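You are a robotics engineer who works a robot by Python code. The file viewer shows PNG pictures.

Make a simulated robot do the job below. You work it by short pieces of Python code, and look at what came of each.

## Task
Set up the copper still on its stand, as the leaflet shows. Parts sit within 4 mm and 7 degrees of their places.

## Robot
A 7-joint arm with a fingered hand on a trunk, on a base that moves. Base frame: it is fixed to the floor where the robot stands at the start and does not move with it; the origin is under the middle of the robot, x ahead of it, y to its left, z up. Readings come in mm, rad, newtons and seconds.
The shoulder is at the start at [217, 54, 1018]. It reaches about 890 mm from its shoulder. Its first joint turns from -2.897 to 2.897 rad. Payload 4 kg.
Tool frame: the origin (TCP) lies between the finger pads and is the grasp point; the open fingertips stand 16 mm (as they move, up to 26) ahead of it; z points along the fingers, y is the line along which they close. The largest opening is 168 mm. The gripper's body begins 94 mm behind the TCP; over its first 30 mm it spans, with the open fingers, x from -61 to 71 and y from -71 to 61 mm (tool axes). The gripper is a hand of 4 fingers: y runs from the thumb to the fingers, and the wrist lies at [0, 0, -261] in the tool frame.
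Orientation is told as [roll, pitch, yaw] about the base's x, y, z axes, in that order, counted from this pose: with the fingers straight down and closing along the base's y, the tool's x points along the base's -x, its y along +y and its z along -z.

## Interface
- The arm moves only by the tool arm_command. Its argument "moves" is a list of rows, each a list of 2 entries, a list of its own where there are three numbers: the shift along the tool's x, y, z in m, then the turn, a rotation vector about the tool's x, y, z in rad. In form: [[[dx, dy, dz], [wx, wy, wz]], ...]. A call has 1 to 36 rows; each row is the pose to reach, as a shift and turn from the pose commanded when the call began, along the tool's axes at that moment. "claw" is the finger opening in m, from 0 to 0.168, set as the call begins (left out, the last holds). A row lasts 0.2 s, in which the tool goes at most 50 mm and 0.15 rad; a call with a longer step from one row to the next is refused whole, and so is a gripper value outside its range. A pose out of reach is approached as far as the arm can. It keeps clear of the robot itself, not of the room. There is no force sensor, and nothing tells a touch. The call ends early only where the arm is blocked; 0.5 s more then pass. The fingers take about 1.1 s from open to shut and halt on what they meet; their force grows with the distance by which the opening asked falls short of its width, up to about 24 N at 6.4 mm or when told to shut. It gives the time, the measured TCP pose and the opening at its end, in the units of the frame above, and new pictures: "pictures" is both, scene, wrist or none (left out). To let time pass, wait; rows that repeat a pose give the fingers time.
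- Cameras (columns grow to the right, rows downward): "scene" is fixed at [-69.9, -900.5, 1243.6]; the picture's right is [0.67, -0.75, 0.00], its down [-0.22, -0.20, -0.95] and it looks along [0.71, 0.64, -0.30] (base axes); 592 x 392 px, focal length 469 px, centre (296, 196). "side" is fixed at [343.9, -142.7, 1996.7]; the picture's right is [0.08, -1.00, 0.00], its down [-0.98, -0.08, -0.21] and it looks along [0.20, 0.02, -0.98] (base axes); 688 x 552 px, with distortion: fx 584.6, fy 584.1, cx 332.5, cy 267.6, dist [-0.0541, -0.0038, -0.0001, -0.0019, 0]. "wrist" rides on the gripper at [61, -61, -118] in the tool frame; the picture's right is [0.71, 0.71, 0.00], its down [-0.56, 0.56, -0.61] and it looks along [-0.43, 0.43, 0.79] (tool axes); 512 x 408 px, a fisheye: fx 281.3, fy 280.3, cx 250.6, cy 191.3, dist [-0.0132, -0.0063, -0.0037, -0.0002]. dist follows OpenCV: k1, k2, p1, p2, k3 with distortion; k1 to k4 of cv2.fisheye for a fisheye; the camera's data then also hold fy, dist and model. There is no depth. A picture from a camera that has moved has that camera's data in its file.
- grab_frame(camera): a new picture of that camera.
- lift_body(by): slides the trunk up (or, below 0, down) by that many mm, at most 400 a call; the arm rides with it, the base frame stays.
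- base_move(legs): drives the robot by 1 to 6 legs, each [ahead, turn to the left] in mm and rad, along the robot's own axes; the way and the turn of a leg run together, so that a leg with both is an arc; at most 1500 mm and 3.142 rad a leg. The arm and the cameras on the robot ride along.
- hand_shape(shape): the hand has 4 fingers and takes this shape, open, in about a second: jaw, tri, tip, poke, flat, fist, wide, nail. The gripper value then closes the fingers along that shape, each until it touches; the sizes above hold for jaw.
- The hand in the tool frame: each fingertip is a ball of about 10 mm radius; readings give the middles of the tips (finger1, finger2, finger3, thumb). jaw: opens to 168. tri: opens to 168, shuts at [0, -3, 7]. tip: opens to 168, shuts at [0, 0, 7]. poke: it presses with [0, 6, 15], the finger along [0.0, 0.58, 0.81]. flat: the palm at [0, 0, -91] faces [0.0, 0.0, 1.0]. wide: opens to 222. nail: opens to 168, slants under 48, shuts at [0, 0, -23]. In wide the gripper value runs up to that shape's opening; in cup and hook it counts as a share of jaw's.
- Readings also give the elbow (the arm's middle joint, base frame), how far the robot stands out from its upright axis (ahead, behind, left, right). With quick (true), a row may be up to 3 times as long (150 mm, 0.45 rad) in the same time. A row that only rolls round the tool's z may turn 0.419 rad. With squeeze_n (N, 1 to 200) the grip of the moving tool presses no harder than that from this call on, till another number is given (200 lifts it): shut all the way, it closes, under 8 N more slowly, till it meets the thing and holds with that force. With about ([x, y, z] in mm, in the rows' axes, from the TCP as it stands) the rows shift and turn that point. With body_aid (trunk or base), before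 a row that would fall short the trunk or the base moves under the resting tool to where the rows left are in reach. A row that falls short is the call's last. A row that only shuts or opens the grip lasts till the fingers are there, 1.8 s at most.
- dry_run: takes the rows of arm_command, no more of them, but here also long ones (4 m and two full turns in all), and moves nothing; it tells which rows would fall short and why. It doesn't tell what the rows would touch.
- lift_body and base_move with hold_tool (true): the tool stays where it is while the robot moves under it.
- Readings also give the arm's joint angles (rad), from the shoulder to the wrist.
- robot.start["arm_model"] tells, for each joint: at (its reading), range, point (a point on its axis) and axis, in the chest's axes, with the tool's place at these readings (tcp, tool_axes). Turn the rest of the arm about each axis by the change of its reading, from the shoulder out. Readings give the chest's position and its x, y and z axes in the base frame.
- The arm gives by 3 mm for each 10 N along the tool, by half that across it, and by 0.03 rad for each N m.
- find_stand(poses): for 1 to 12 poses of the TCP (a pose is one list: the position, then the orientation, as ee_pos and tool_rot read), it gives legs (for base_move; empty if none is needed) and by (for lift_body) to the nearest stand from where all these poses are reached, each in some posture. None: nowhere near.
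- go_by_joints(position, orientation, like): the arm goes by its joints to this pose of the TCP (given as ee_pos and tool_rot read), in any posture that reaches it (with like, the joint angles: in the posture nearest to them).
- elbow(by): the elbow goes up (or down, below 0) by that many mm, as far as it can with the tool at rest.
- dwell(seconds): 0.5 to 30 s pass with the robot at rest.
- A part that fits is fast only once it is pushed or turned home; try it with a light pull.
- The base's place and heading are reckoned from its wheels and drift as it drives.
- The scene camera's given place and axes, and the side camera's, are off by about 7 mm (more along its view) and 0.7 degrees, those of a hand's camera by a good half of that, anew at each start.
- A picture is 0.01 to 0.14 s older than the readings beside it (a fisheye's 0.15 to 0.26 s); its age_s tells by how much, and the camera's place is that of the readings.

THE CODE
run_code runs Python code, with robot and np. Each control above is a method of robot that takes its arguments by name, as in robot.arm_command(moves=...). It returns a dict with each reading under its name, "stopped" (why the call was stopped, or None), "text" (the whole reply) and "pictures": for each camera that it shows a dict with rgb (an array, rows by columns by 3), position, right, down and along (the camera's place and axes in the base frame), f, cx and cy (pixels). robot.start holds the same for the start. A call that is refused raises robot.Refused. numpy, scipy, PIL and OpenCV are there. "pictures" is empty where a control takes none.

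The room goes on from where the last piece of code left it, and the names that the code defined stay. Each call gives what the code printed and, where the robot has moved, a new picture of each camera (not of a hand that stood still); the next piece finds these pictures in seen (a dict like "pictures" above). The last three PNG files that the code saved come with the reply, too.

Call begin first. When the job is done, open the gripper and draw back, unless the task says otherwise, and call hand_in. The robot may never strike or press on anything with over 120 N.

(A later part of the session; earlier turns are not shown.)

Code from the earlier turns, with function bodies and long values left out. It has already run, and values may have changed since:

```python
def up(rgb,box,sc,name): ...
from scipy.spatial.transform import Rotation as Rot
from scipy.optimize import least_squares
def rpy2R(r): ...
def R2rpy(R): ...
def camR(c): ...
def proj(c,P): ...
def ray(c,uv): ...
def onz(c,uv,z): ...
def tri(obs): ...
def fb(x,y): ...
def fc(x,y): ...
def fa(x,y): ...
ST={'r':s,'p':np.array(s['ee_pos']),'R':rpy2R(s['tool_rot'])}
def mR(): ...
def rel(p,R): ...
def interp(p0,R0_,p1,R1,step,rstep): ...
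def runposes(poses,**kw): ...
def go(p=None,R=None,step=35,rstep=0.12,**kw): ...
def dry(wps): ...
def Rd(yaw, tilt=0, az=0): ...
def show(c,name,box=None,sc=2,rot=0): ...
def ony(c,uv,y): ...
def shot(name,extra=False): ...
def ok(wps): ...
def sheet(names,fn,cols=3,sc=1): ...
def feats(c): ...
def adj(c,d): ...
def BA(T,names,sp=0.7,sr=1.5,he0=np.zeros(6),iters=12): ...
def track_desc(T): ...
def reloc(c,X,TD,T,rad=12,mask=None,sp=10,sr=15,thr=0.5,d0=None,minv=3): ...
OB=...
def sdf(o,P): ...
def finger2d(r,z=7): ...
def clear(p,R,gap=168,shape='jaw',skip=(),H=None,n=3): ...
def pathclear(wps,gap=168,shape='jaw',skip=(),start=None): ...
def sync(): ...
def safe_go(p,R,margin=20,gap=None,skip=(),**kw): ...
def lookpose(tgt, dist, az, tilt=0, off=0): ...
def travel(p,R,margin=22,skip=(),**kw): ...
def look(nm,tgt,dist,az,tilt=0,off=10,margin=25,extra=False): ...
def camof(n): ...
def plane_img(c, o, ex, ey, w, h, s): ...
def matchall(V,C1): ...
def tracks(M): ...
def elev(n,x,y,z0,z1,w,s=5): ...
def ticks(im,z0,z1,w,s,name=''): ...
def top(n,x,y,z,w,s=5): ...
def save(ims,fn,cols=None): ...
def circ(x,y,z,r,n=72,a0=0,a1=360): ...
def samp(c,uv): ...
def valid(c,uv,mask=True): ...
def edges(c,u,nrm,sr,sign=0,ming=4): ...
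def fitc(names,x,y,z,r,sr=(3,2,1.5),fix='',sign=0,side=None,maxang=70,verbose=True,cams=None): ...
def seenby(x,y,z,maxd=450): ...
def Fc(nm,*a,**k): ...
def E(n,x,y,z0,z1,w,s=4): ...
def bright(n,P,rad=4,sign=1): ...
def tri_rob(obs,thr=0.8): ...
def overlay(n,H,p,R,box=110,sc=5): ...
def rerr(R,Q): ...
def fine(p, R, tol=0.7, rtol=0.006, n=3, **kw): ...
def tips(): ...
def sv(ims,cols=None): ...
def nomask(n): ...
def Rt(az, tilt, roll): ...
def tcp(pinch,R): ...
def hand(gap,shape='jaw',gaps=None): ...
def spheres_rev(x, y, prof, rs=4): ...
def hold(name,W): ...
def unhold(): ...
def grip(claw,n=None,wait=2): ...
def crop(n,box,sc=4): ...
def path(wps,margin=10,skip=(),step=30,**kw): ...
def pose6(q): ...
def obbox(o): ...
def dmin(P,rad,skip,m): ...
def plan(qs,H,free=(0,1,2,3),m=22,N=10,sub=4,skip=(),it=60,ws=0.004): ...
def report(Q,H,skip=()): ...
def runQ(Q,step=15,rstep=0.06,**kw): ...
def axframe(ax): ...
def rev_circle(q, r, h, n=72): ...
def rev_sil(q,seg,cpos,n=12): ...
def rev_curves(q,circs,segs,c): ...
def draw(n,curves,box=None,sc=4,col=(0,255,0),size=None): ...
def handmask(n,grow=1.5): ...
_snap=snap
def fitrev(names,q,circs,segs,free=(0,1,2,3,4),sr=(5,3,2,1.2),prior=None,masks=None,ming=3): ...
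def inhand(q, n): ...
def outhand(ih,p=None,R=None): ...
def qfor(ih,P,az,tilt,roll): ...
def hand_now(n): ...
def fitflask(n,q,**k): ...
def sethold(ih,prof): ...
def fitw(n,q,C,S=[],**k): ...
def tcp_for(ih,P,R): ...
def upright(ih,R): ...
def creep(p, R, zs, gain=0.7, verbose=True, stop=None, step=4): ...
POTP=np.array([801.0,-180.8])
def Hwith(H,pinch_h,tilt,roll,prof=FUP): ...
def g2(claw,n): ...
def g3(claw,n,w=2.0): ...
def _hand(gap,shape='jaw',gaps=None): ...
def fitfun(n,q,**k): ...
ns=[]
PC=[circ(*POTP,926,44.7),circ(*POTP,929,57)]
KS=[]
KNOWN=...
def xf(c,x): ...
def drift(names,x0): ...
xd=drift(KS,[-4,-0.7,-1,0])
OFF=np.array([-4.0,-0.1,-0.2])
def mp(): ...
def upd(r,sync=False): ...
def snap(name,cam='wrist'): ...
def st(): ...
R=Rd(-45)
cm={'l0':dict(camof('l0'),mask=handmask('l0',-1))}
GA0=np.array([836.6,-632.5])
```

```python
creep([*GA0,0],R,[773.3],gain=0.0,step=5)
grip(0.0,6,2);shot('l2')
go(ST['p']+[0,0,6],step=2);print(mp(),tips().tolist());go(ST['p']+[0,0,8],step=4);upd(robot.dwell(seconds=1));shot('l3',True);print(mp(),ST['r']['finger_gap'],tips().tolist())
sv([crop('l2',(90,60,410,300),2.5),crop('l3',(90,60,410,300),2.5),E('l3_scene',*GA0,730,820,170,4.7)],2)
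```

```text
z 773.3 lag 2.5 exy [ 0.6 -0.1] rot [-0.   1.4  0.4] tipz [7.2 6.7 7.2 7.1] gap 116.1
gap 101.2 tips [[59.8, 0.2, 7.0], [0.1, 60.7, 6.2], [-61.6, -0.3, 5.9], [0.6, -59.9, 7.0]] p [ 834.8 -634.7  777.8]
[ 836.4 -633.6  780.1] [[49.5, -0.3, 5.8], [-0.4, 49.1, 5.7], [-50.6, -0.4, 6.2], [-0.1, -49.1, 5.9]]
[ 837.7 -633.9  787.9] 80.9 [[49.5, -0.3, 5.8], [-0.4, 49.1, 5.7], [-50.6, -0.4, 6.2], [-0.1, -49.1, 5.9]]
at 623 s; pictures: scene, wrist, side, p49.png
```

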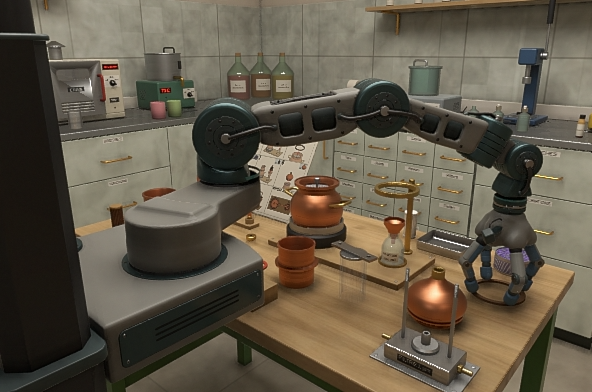

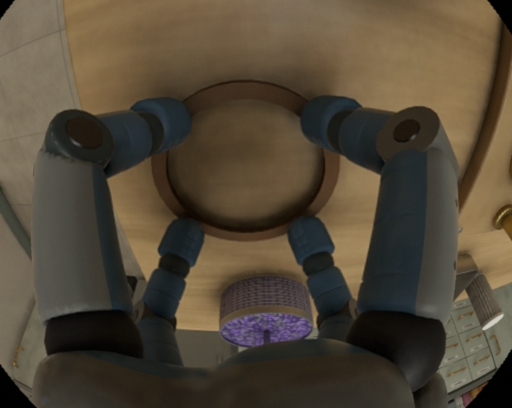

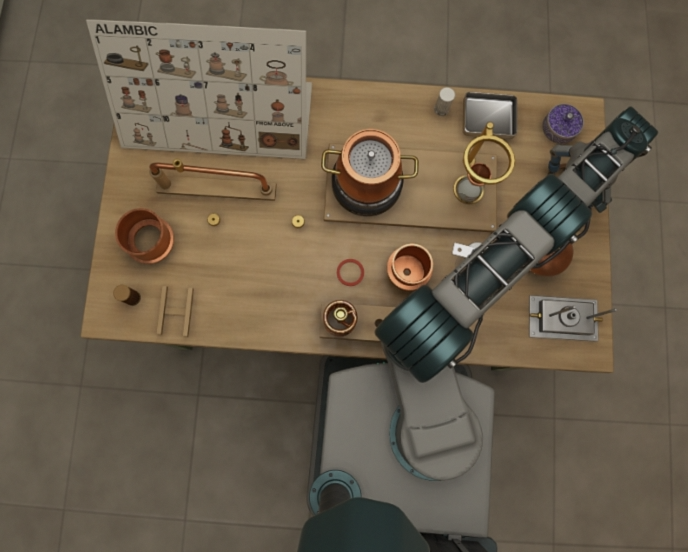

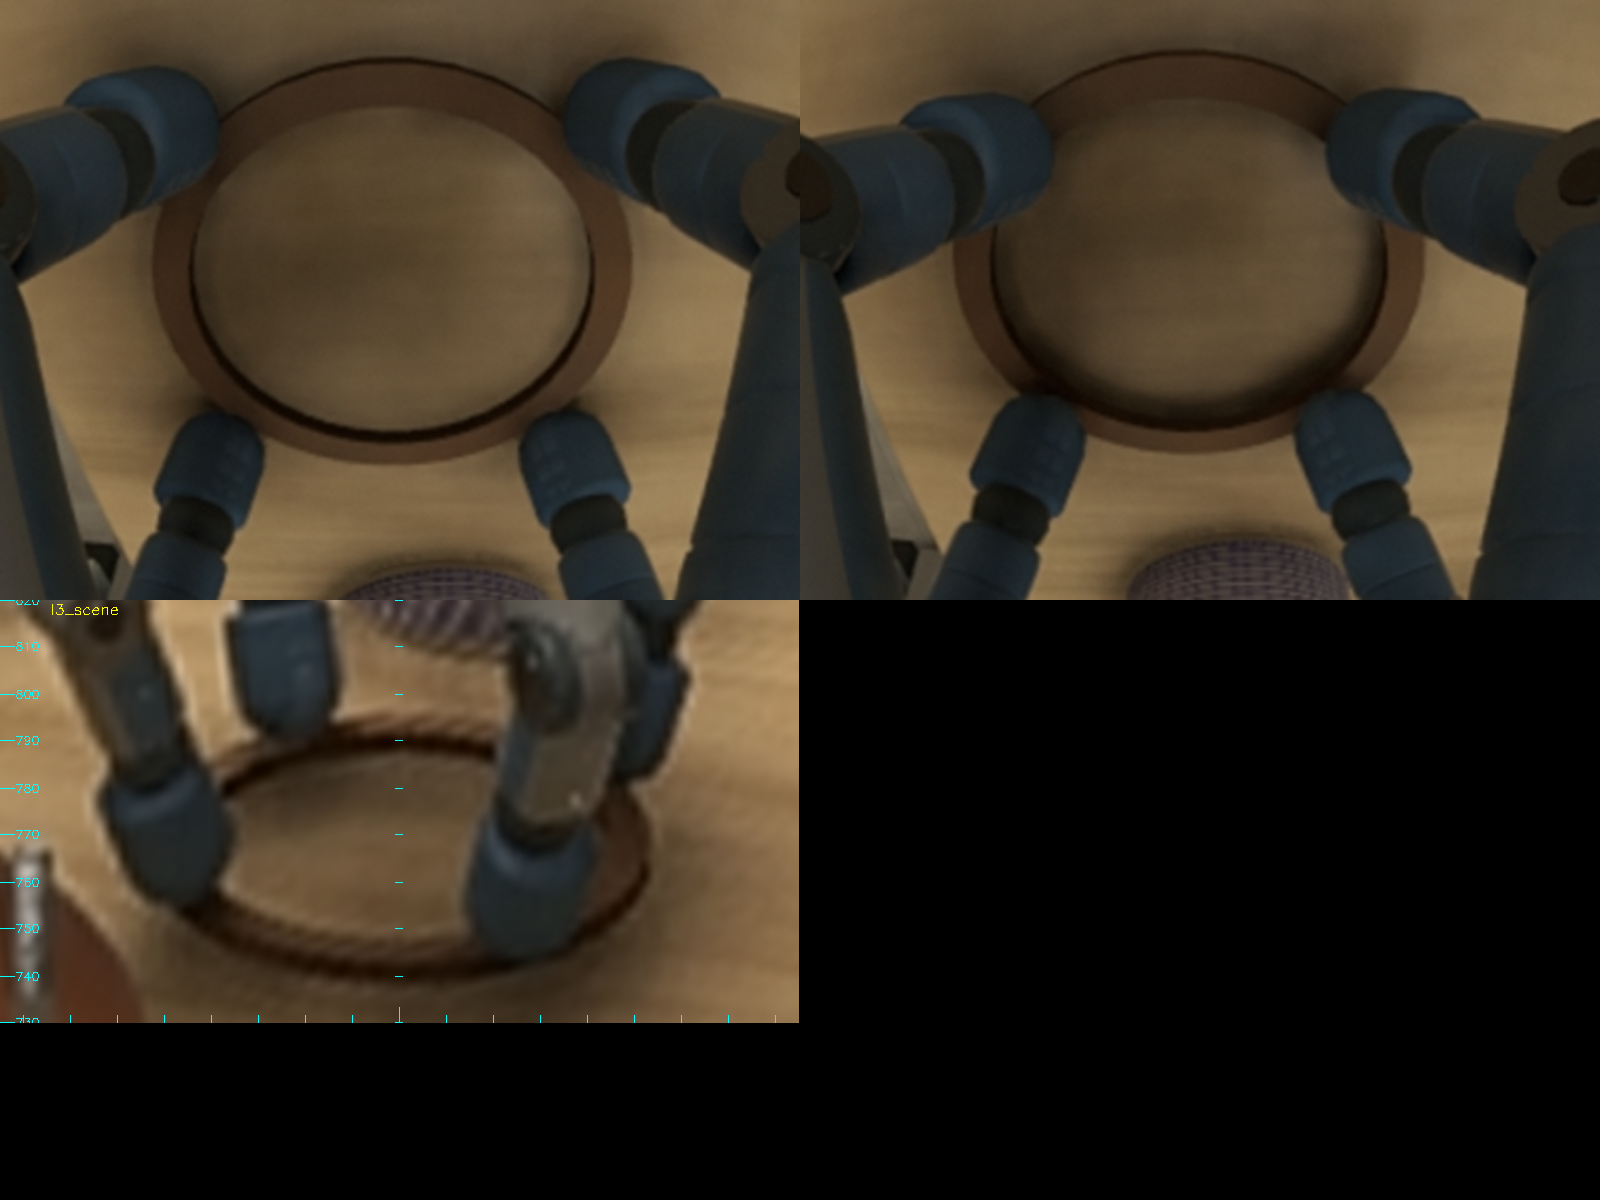

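```python
GAC=[(52.7,4.2),(44.1,4.2)]
def fitgas(n,q,**k):
    ns=[n,n+'_scene'];k.setdefault('prior',[5,5,8,5,5])
    return fitrev(ns,q,GAC,[],masks={m:handmask(m,-1) for m in ns},sr=(3,2,1.2),**k)
q=fitgas('l3',[837.5,-633.5,768,0,0]);IH=inhand(q,'l3');print(IH)
go(ST['p']+[0,0,20],step=5);upd(robot.dwell(seconds=3));shot('l4',True);print(ST['r']['finger_gap'],tips().tolist())
q=fitgas('l4',outhand(IH));IH=inhand(q,'l4');print(IH)
sv([draw('l4',rev_curves(q,GAC,[],camof('l4')),box=[90,60,410,300],sc=2.8),E('l4_scene',*GA0,750,840,170,5.5)])
```

```text
pose [ 837.2 -634.   768.1   -0.5    0.4] n 200 med 0.35
(array([ 0.2, -0.4, 19.8]), array([ 0., -0., -1.]))
80.9 [[49.5, -0.3, 5.8], [0.1, 49.3, 7.6], [-50.6, -0.4, 6.2], [-0.1, -49.1, 5.9]]
pose [ 835.9 -633.6  785.9   -0.4   -0.1] n 197 med 0.27
(array([-0.2,  0.7, 19.6]), array([ 0., -0., -1.]))
at 627 s; pictures: scene, wrist, side, p50.png
```

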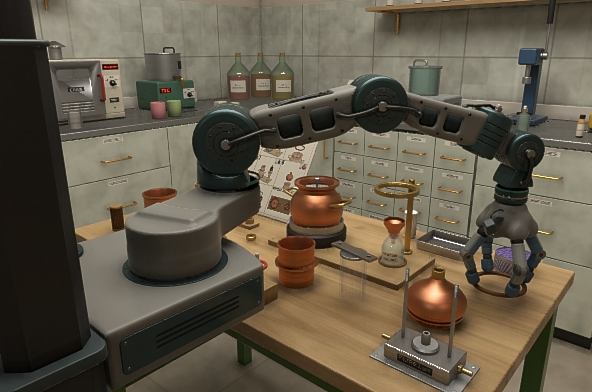

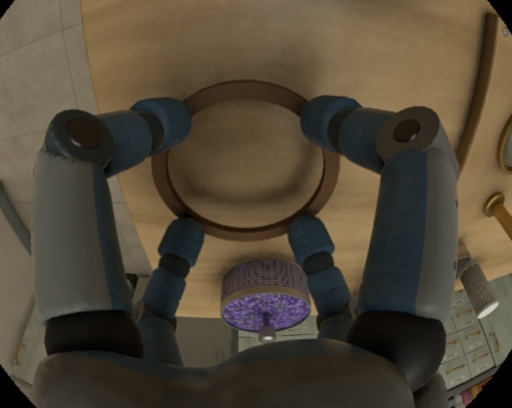

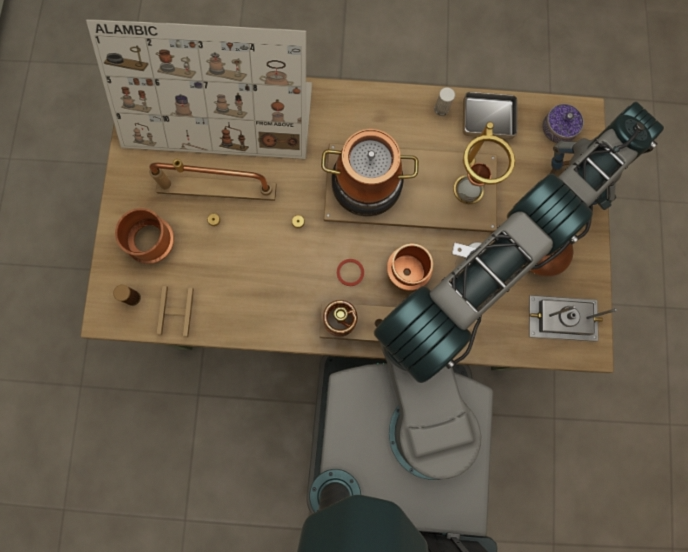

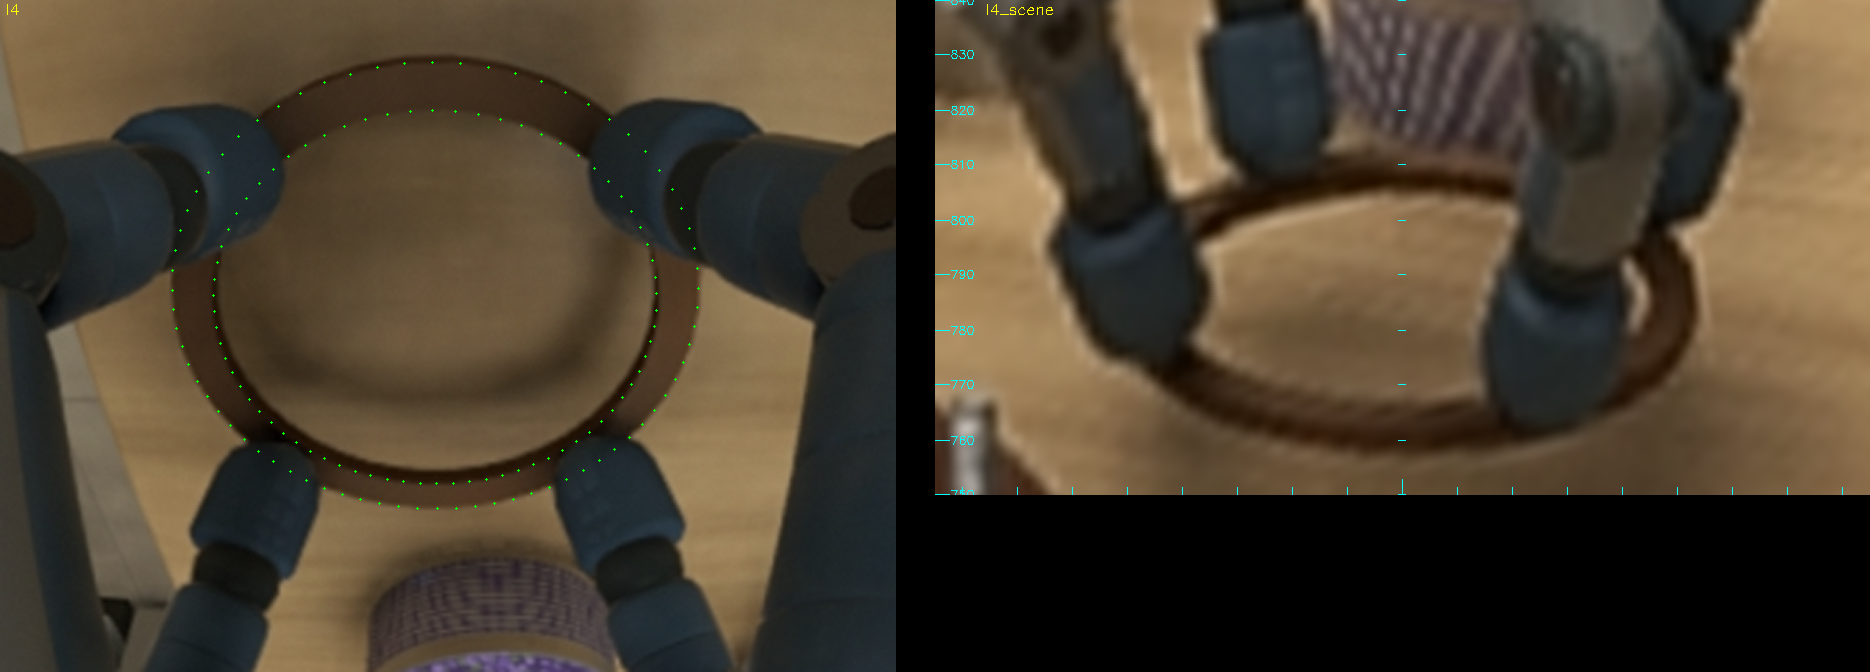

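```python
IH=(np.array([0,0.15,19.7]),np.array([0,0,-1.]));sethold(IH,[(52.7,2)])
R=Rd(-45);pt=tcp_for(IH,[*POTP,926],R);sync()
path([([820,-615,900],R),([730,-560,990],R),([680,-400,1000],R),([715,-250,1000],R),(pt+[0,0,45],R)],margin=15,step=14)
print(ST['r']['finger_gap']);print(fine(pt+[0,0,45],R,n=1))
creep(pt,R,pt[2]+np.array([34,24,18,14]),gain=0.6,step=5);shot('l5',True);st()
q=fitgas('l5',outhand(IH),prior=[1,1,1,.5,.5]);print(outhand(IH))
sv([draw('l5',rev_curves(q,GAC,[],camof('l5'))+PC,box=[130,50,370,250],sc=4.6),E('l5_scene',*POTP,890,980,140,5.5)])
```

```text
clear (28.7, 'ring', 'held', [694.0, -446.0, 997.0])
80.8
(array([ 0.4,  0.8, -1.2]), array([3.6, 3.5, 8.6]))
z 979.7 lag 2.3 exy [1.6 0.1] rot [0.7 2.1 3.4] tipz [5.8 7.6 6.2 5.9] gap 80.8
z 969.7 lag 0.8 exy [ 0.  -1.1] rot [1.4 2.8 3.4] tipz [5.8 7.6 6.2 5.9] gap 80.8
z 963.7 lag 1.7 exy [-2.3  0.5] rot [1.4 2.8 3.4] tipz [5.8 7.6 6.2 5.9] gap 80.8
z 959.7 lag 1.3 exy [0.  0.5] rot [0.7 2.1 3.4] tipz [5.8 7.6 6.2 5.9] gap 80.8
t 644.3 p [ 800.8 -180.2  960.7] rot [-0.001, 0.003, -0.782] gap 80.8 cmd-meas [ 0.7  0.1 -1. ] q [-1.229, 1.243, 0.6, 1.349, -0.007, 1.194, -0.805] trunk [-582.0, 8.0]
pose [ 801.5 -180.5  941.6   -0.1    0. ] n 212 med 0.28
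[ 800.8 -180.1  941.     0.2   -0.1]
at 644 s; pictures: scene, wrist, side
```

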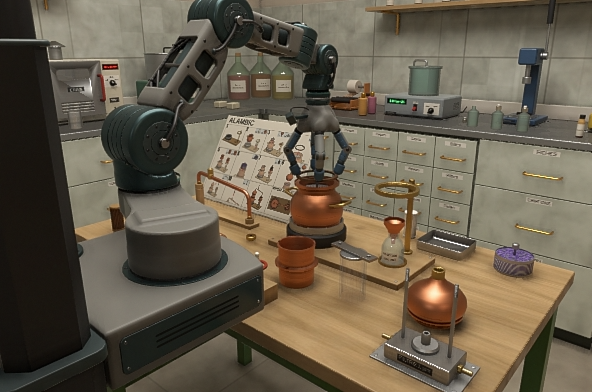

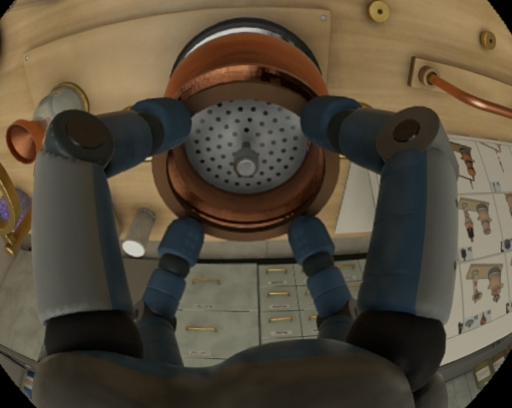

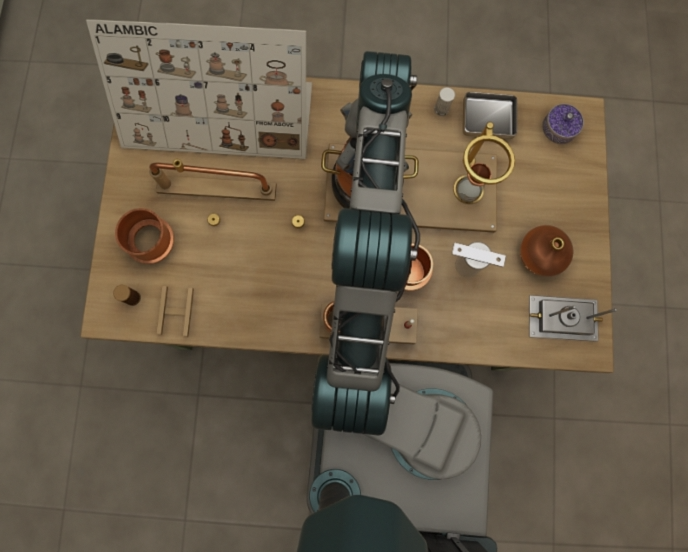

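```python
import inspect
print(pt, mp(), tips())
print(OB.keys())
```

```text
[ 800.9 -180.9  945.7] [ 800.8 -180.2  960.7] [[ 49.5  -0.3   5.8]
 [  0.1  49.3   7.6]
 [-50.6  -0.4   6.2]
 [ -0.1 -49.1   5.9]]
dict_keys(['table', 'board', 'col', 'pipe', 'bottle', 'hot', 'ring', 'post', 'cond', 'coil', 'thermo', 'block', 'glass', 'dome', 'appar', 'basket', 'tray', 'leaf', 'chest', 'low', 'nuts', 'red', 'flask', 'pot', 'funnel'])
at 644 s; pictures: none, as the robot has not moved
```

```python
R=Rd(-45)
lag=creep(pt,R,pt[2]+np.array([10,7,5,3,1.5,0,-1.5]),stop=2.5)
shot('g9',True)
sv([crop('g9',(100,60,420,380),3)])
```

```text
z 955.7 lag 2.1 exy [ 1.  -2.3] rot [ 3.5  3.5 -1.6] tipz [5.8 7.6 6.2 5.9] gap 80.8
z 952.7 lag 2.9 exy [-0.7  2.4] rot [-4.2 -2.8 -0.6] tipz [5.8 7.6 6.2 5.9] gap 80.8
at 646 s; pictures: scene, wrist, side, p52.png
```

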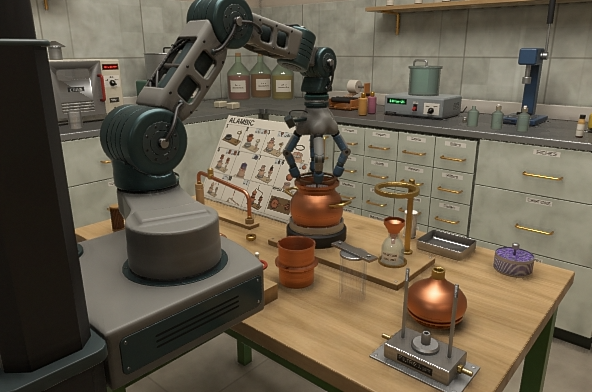

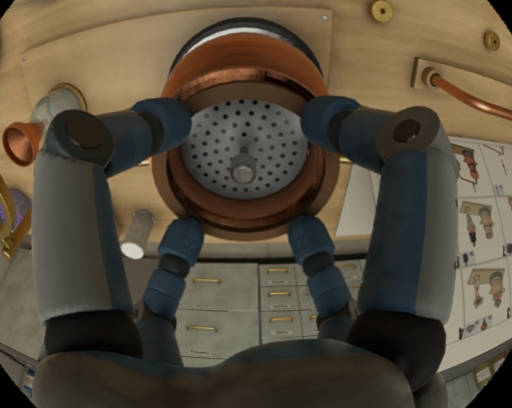

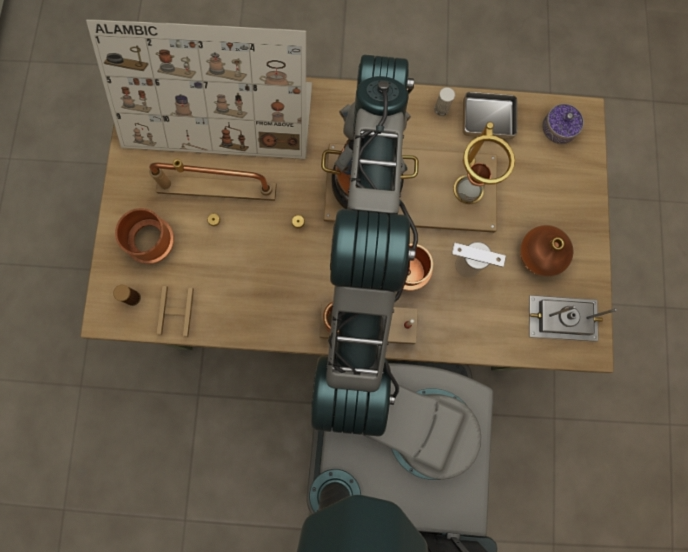

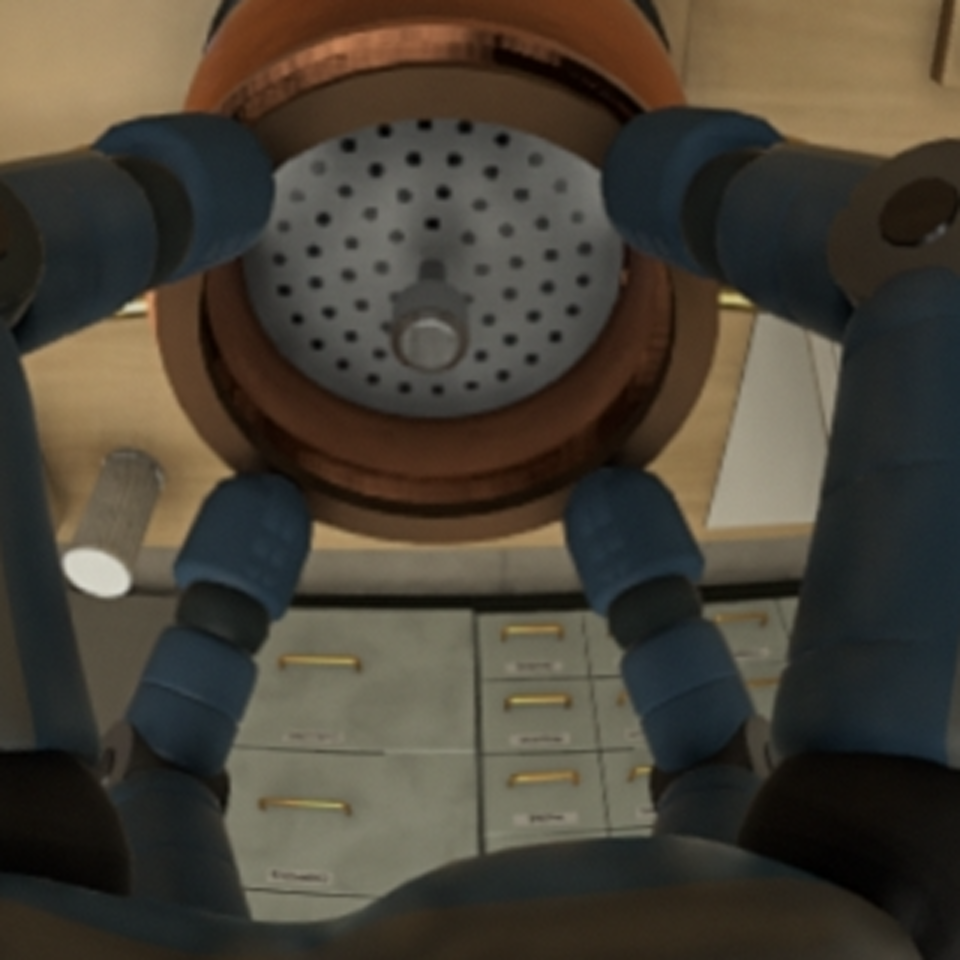

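```python
print(mp(),ST['p'],ST['r']['joint_pos'] if 'joint_pos' in ST['r'] else ST['r'].keys())
lag=creep(pt,R,pt[2]+np.array([5,4,3]),gain=0.4,stop=4.5)
print(mp(),ST['p'])
```

```text
[ 800.6 -178.9  955.6] [ 800.9 -179.   952.7] dict_keys(['stopped', 'text', 'time', 'ee_pos', 'tool_rot', 'finger_gap', 'shape', 'fingertips', 'joint angles', 'elbow', 'trunk travel left (down, up)', 'robot x, y, heading', 'stands out', 'chest position', 'chest axes', 'pictures'])
z 950.7 lag 1.8 exy [1.7 0.4] rot [-4.2 -2.8 -0.6] tipz [5.8 7.6 6.2 5.9] gap 80.8
z 949.7 lag 1.2 exy [-1.4 -0.2] rot [2.1 2.1 0.4] tipz [5.8 7.6 6.2 5.9] gap 80.8
z 948.7 lag 2.2 exy [-1.4 -0.4] rot [2.1 2.1 0.4] tipz [5.8 7.6 6.2 5.9] gap 80.8
[ 799.5 -181.3  950.9] [ 800.9 -179.9  948.7]
at 647 s; pictures: scene, wrist, side
```

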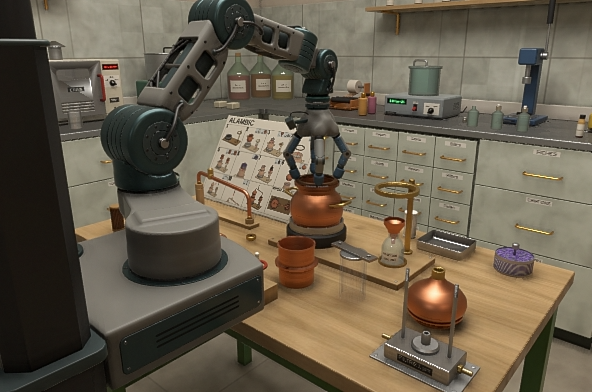

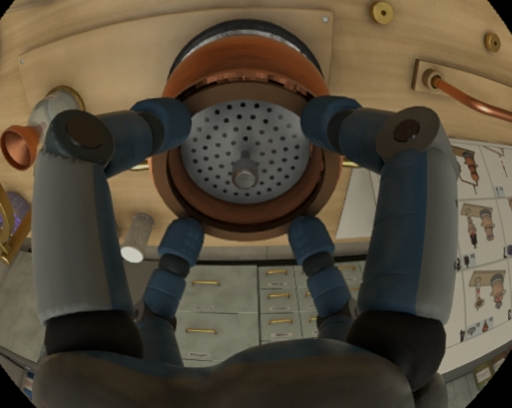

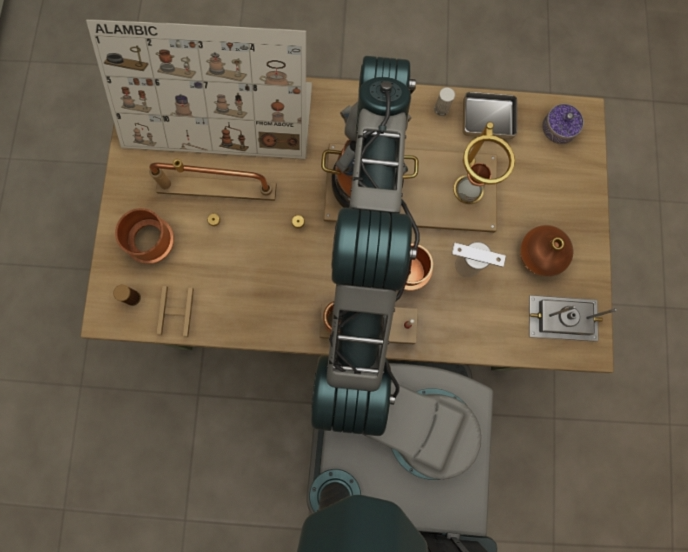

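```python
lag=creep(pt,R,pt[2]+np.array([1.5,0,-1.5,-3]),gain=0.4,stop=4.0)
print(mp(),ST['p'])
shot('g10',True)
sv([crop('g10',(100,40,420,300),3)])
```

```text
z 947.2 lag 1.4 exy [-1.   0.7] rot [2.1 2.1 0.4] tipz [5.8 7.6 6.2 5.9] gap 80.8
z 945.7 lag 2.4 exy [1.4 0.3] rot [2.8 1.4 2.4] tipz [5.8 7.6 6.2 5.9] gap 80.8
z 944.2 lag 2.5 exy [0.1 1. ] rot [1.4 0.  2.4] tipz [5.8 7.6 6.2 5.9] gap 80.8
z 942.7 lag 3.6 exy [0. 1.] rot [ 2.1 -0.7  2.4] tipz [5.8 7.6 6.2 5.9] gap 80.8
[ 800.9 -179.9  946.3] [ 801.2 -180.6  942.7]
at 650 s; pictures: scene, wrist, side, p53.png
```

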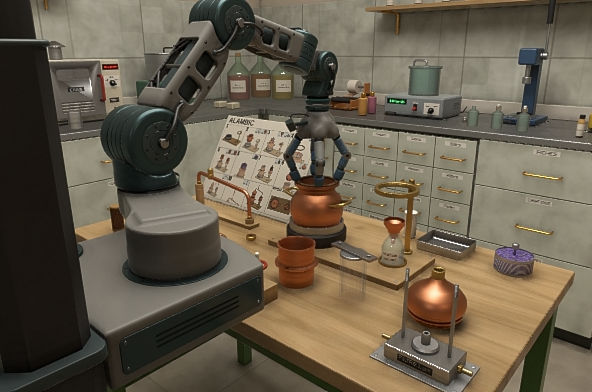

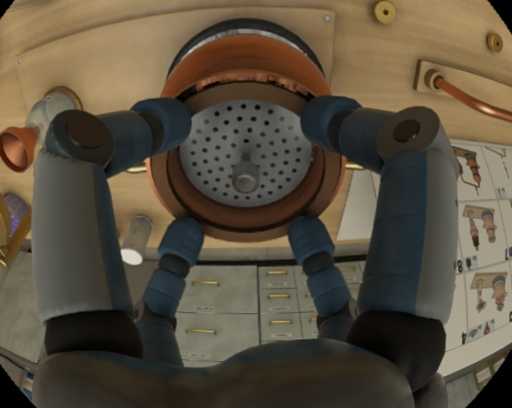

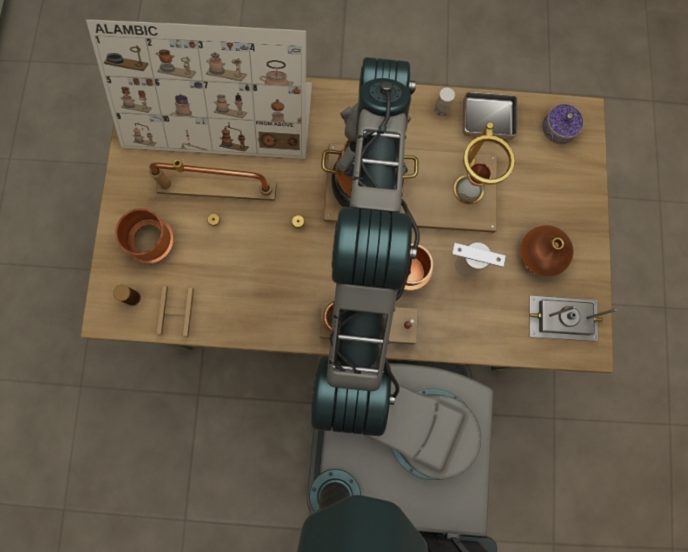

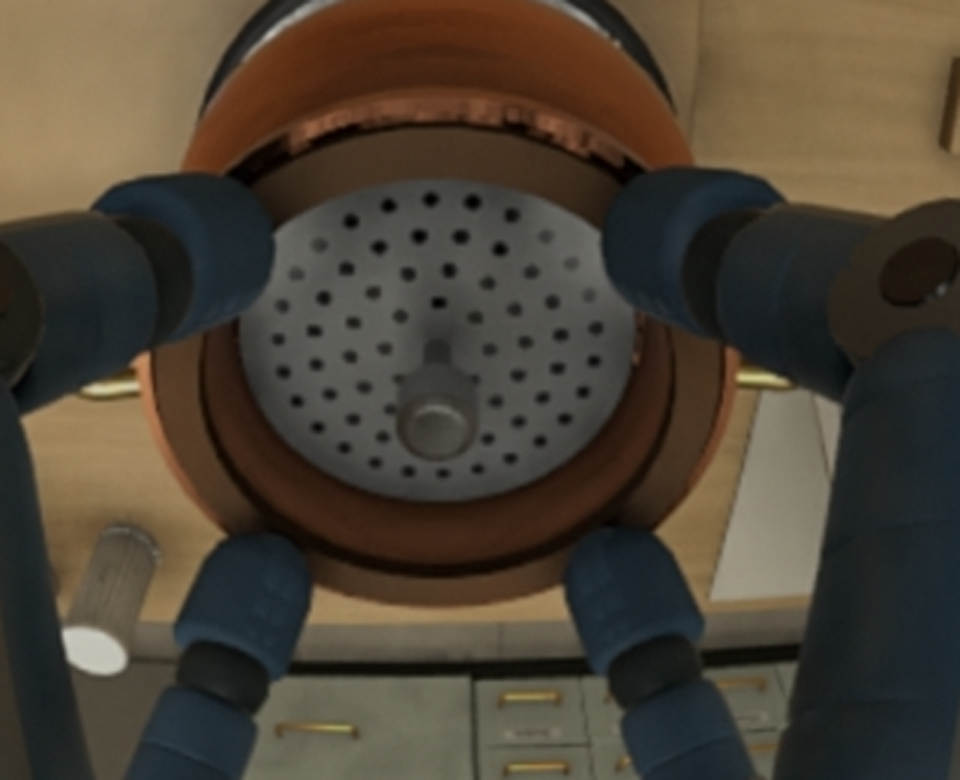

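```python
go(ST['p']+[0,0,3.0],R,step=4)
print(mp())
grip(0.086,wait=3)
print(mp(),tips(),ST['r']['finger_gap'])
shot('g11')
go(ST['p']+[0,0,5.0],R,step=2)
print(mp(),tips(),ST['r']['finger_gap'])
shot('g12')
sv([crop('g11',(100,40,420,300),2),crop('g12',(100,40,420,300),2)])
```

```text
[ 802.2 -180.5  948.5]
gap 87.0 tips [[52.3, -0.6, 6.5], [-0.7, 52.3, 7.0], [-52.0, -0.3, 6.2], [-0.3, -52.3, 6.1]] p [ 802.2 -180.5  948.5]
[ 802.2 -180.5  948.5] [[ 52.3  -0.6   6.5]
 [ -0.7  52.3   7. ]
 [-52.   -0.3   6.2]
 [ -0.3 -52.3   6.1]] 87.0
[ 801.4 -181.8  954. ] [[ 52.3  -0.6   6.5]
 [ -0.7  52.3   7. ]
 [-52.   -0.3   6.2]
 [ -0.3 -52.3   6.1]] 87.0
at 654 s; pictures: scene, wrist, side, p54.png
```

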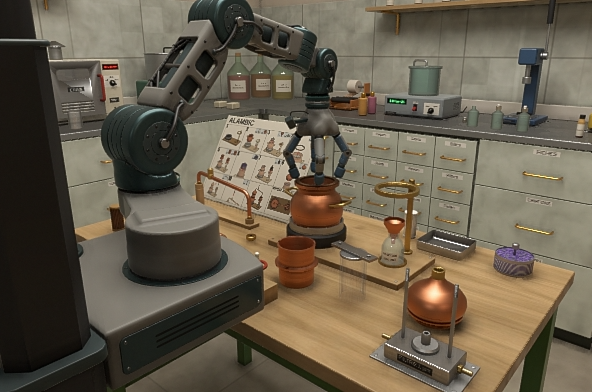

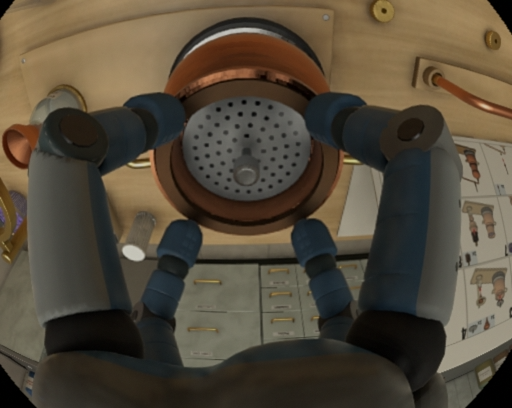

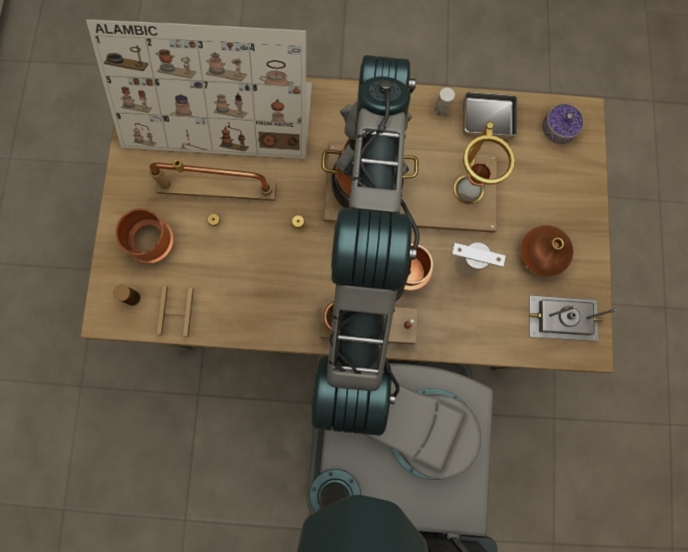

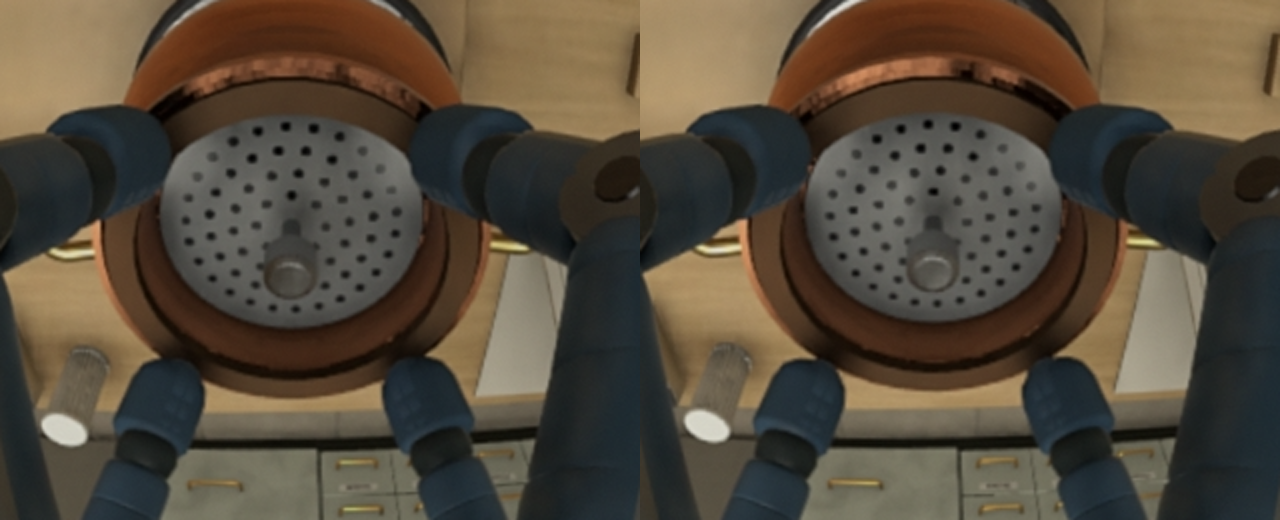

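```python
unhold()
grip(0.11,wait=2)
go(ST['p']+[0,0,25.0],R,step=10)
grip(0.168,wait=3)
shot('g13')
print(GAC)
sv([crop('g13',(130,30,370,240),4)])
```

```text
gap 108.2 tips [[64.4, 0.0, 6.6], [0.3, 64.3, 6.5], [-64.1, 0.3, 6.2], [0.0, -65.0, 6.1]] p [ 801.5 -181.8  953.7]
gap 167.7 tips [[94.1, 0.9, 7.0], [0.5, 93.2, 6.9], [-94.0, 0.2, 7.3], [0.7, -93.2, 7.1]] p [ 800.6 -181.2  977.4]
[(52.7, 4.2), (44.1, 4.2)]
at 658 s; pictures: scene, wrist, side, p55.png
```

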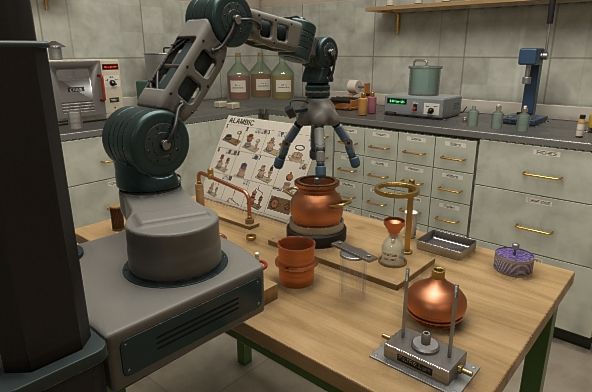

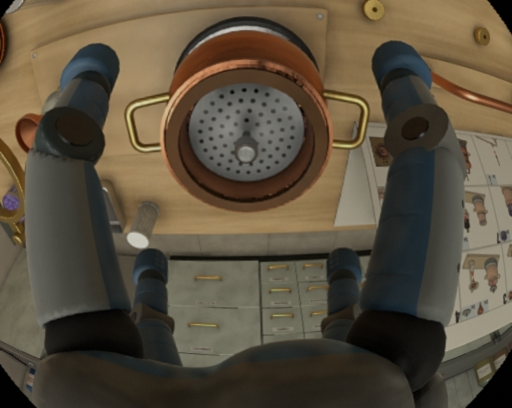

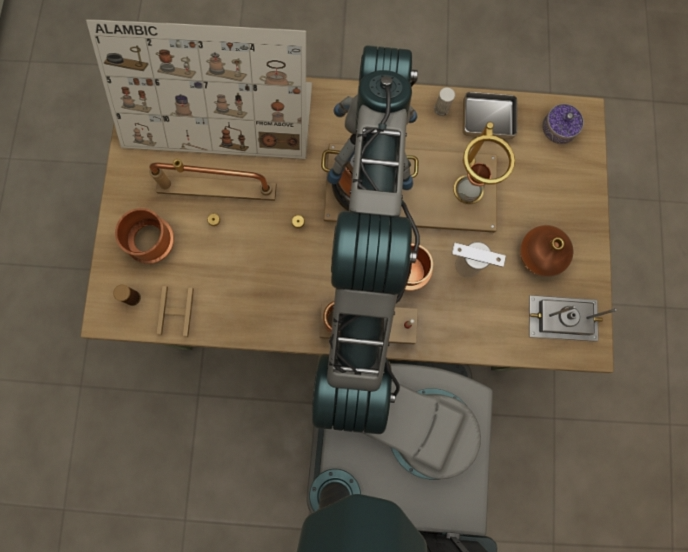

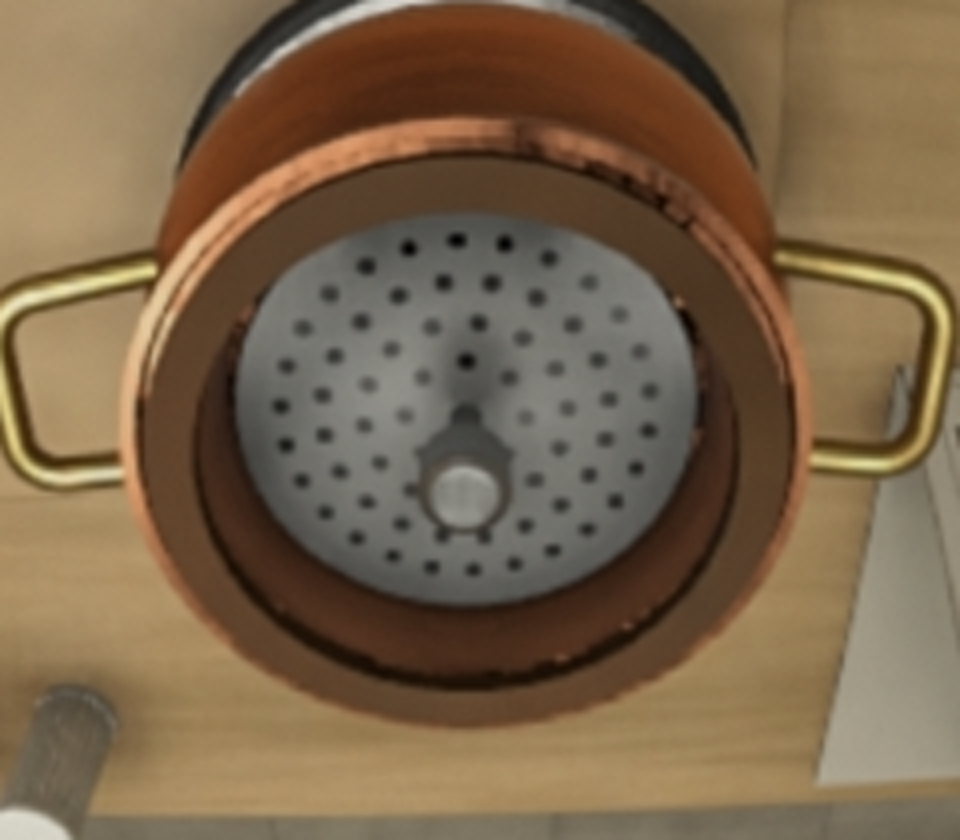

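```python
print(ST['r']['joint angles'])
names=['g13']
for az in (60,120,-60):
    p,Rl=lookpose([801,-180.8,929],160,az,0,0)
    print(az,p,clear(p,Rl))
```

```text
[-1.22, 1.23, 0.574, 1.326, 0.003, 1.239, -0.805]
60 [ 795.  -191.2  937.3] [(16.0, 'pot', 'f3t'), (65.1, 'ring', 'f4n'), (92.8, 'hot', 'f3t')]
120 [ 807.  -191.2  937.3] [(16.0, 'pot', 'f2t'), (66.0, 'ring', 'f1n'), (91.8, 'leaf', 'f3t')]
-60 [ 795.  -170.4  937.3] [(15.0, 'pot', 'f3t'), (88.7, 'ring', 'f3n'), (92.5, 'leaf', 'f1t')]
at 658 s; pictures: none, as the robot has not moved
```

```python
for i,az in enumerate((-90,90,180)):
    p,Rl=lookpose([801,-180.8,929],190,az,0,0)
    if az==180:
        path([(p,Rl)],margin=15)
    elif az==90:
        pm,Rm=lookpose([801,-180.8,929],190,0,0,0)
        path([(pm,Rm),(p,Rl)],margin=15)
    else:
        path([(p,Rl)],margin=15)
    shot(f'g{14+i}');print(ST['r']['joint angles'])
sv([crop(f'g{14+i}',(140,60,360,280),3) for i in range(3)])
```

```text
clear (19.6, 'pot', 'f3t', [801.0, -153.0, 962.0])
[-1.311, 1.267, 0.646, 1.274, 0.002, 1.216, 0.82]
clear (19.4, 'pot', 'f3t', [771.0, -181.0, 961.0])
[-1.189, 1.271, 0.574, 1.393, -0.007, 1.173, -2.433]
clear (19.4, 'pot', 'f2t', [831.0, -181.0, 961.0])
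[-1.164, 1.319, 0.988, 0.583, -1.283, 1.569, -2.801]
at 674 s; pictures: scene, wrist, side, p56.png
```

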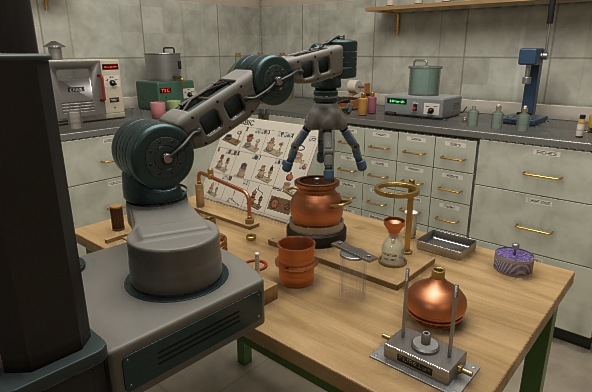

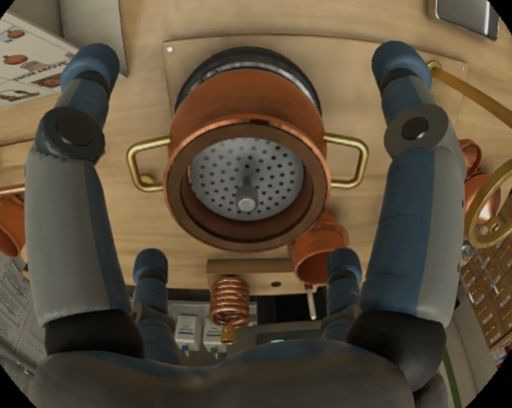

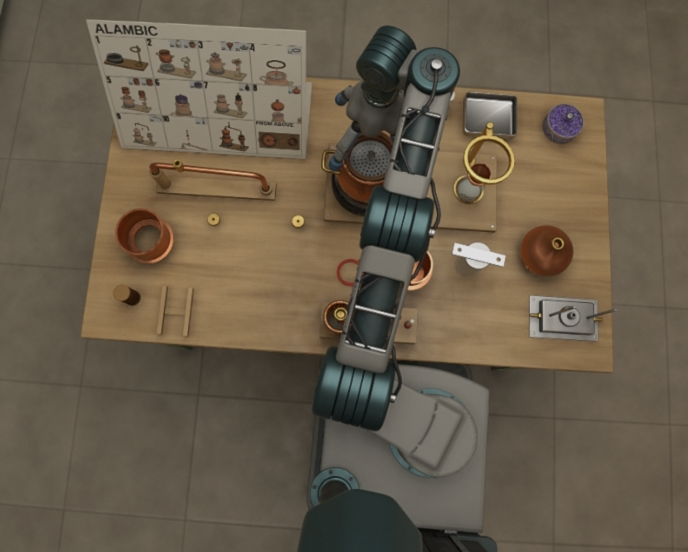

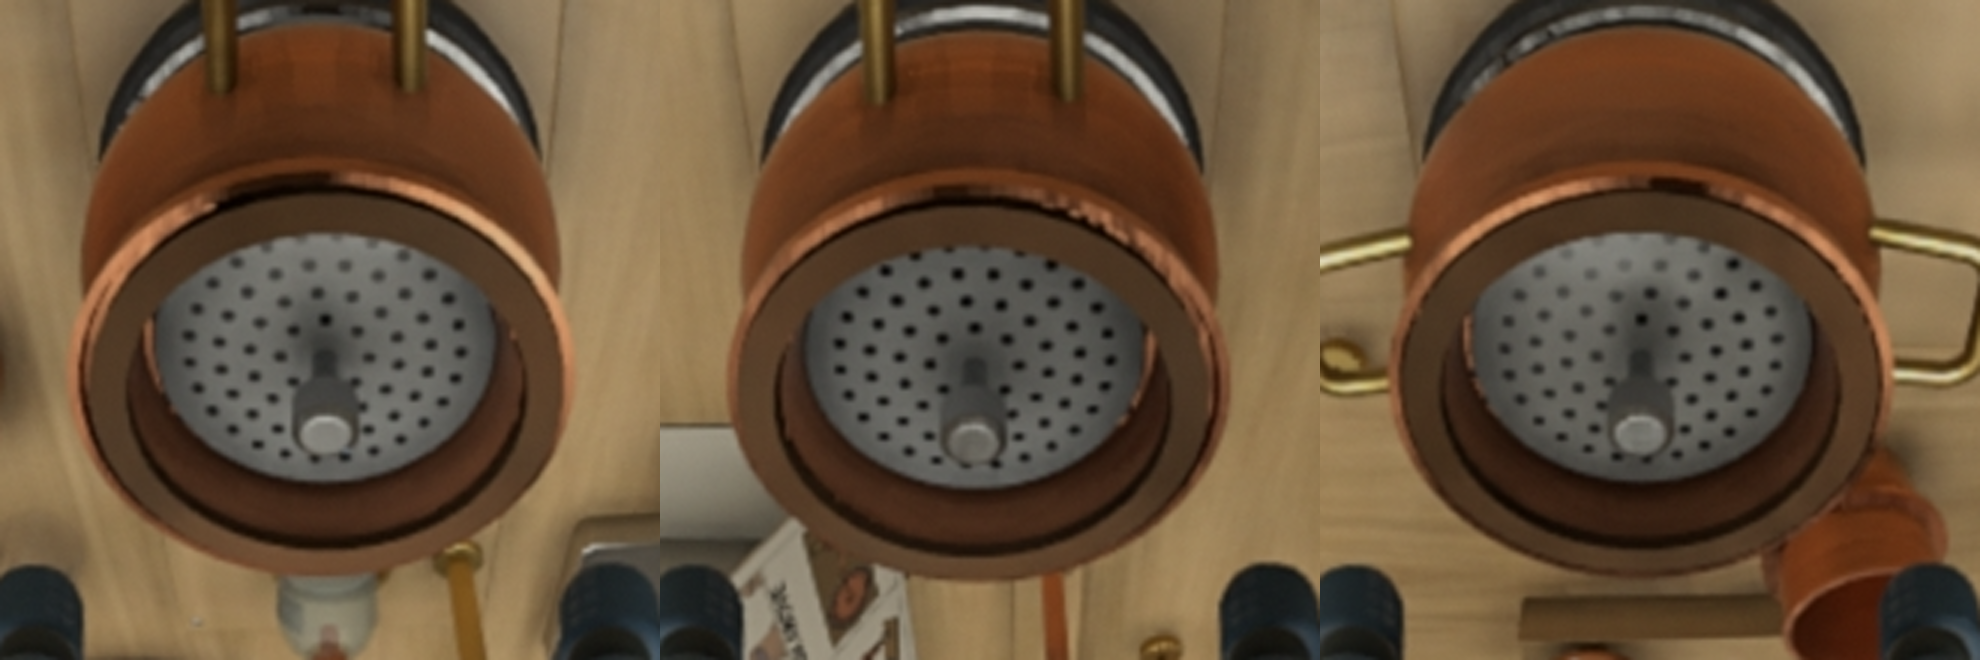

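```python
p,Rl=lookpose([801,-180.8,929],230,90,0,0)
p0,R0=lookpose([801,-180.8,929],230,0,0,0)
path([(ST['p']+[0,0,25],ST['R']),(p,Rl),(p0,R0)],margin=15)
print(ST['r']['joint angles'],ST['r']['elbow'])
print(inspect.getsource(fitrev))
ns=['g13','g14','g15','g16']
q=fitrev(ns,np.array([801,-180.8,926,0,0]),GAC,[],sr=(3,2,1.2))
print(q)
print(PC)
```

```text
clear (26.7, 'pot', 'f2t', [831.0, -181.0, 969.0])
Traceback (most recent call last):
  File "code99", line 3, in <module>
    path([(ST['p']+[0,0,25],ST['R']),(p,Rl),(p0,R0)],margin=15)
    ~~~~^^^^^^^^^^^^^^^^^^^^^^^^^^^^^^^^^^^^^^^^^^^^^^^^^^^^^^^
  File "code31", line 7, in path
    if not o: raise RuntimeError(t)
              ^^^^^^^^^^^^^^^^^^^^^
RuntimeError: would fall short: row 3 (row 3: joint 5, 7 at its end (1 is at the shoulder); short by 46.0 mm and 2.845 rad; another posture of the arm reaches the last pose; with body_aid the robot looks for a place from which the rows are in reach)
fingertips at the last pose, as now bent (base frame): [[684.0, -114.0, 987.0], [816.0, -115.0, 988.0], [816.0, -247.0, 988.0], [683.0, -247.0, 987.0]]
at 674 s; pictures: scene, wrist, side
```

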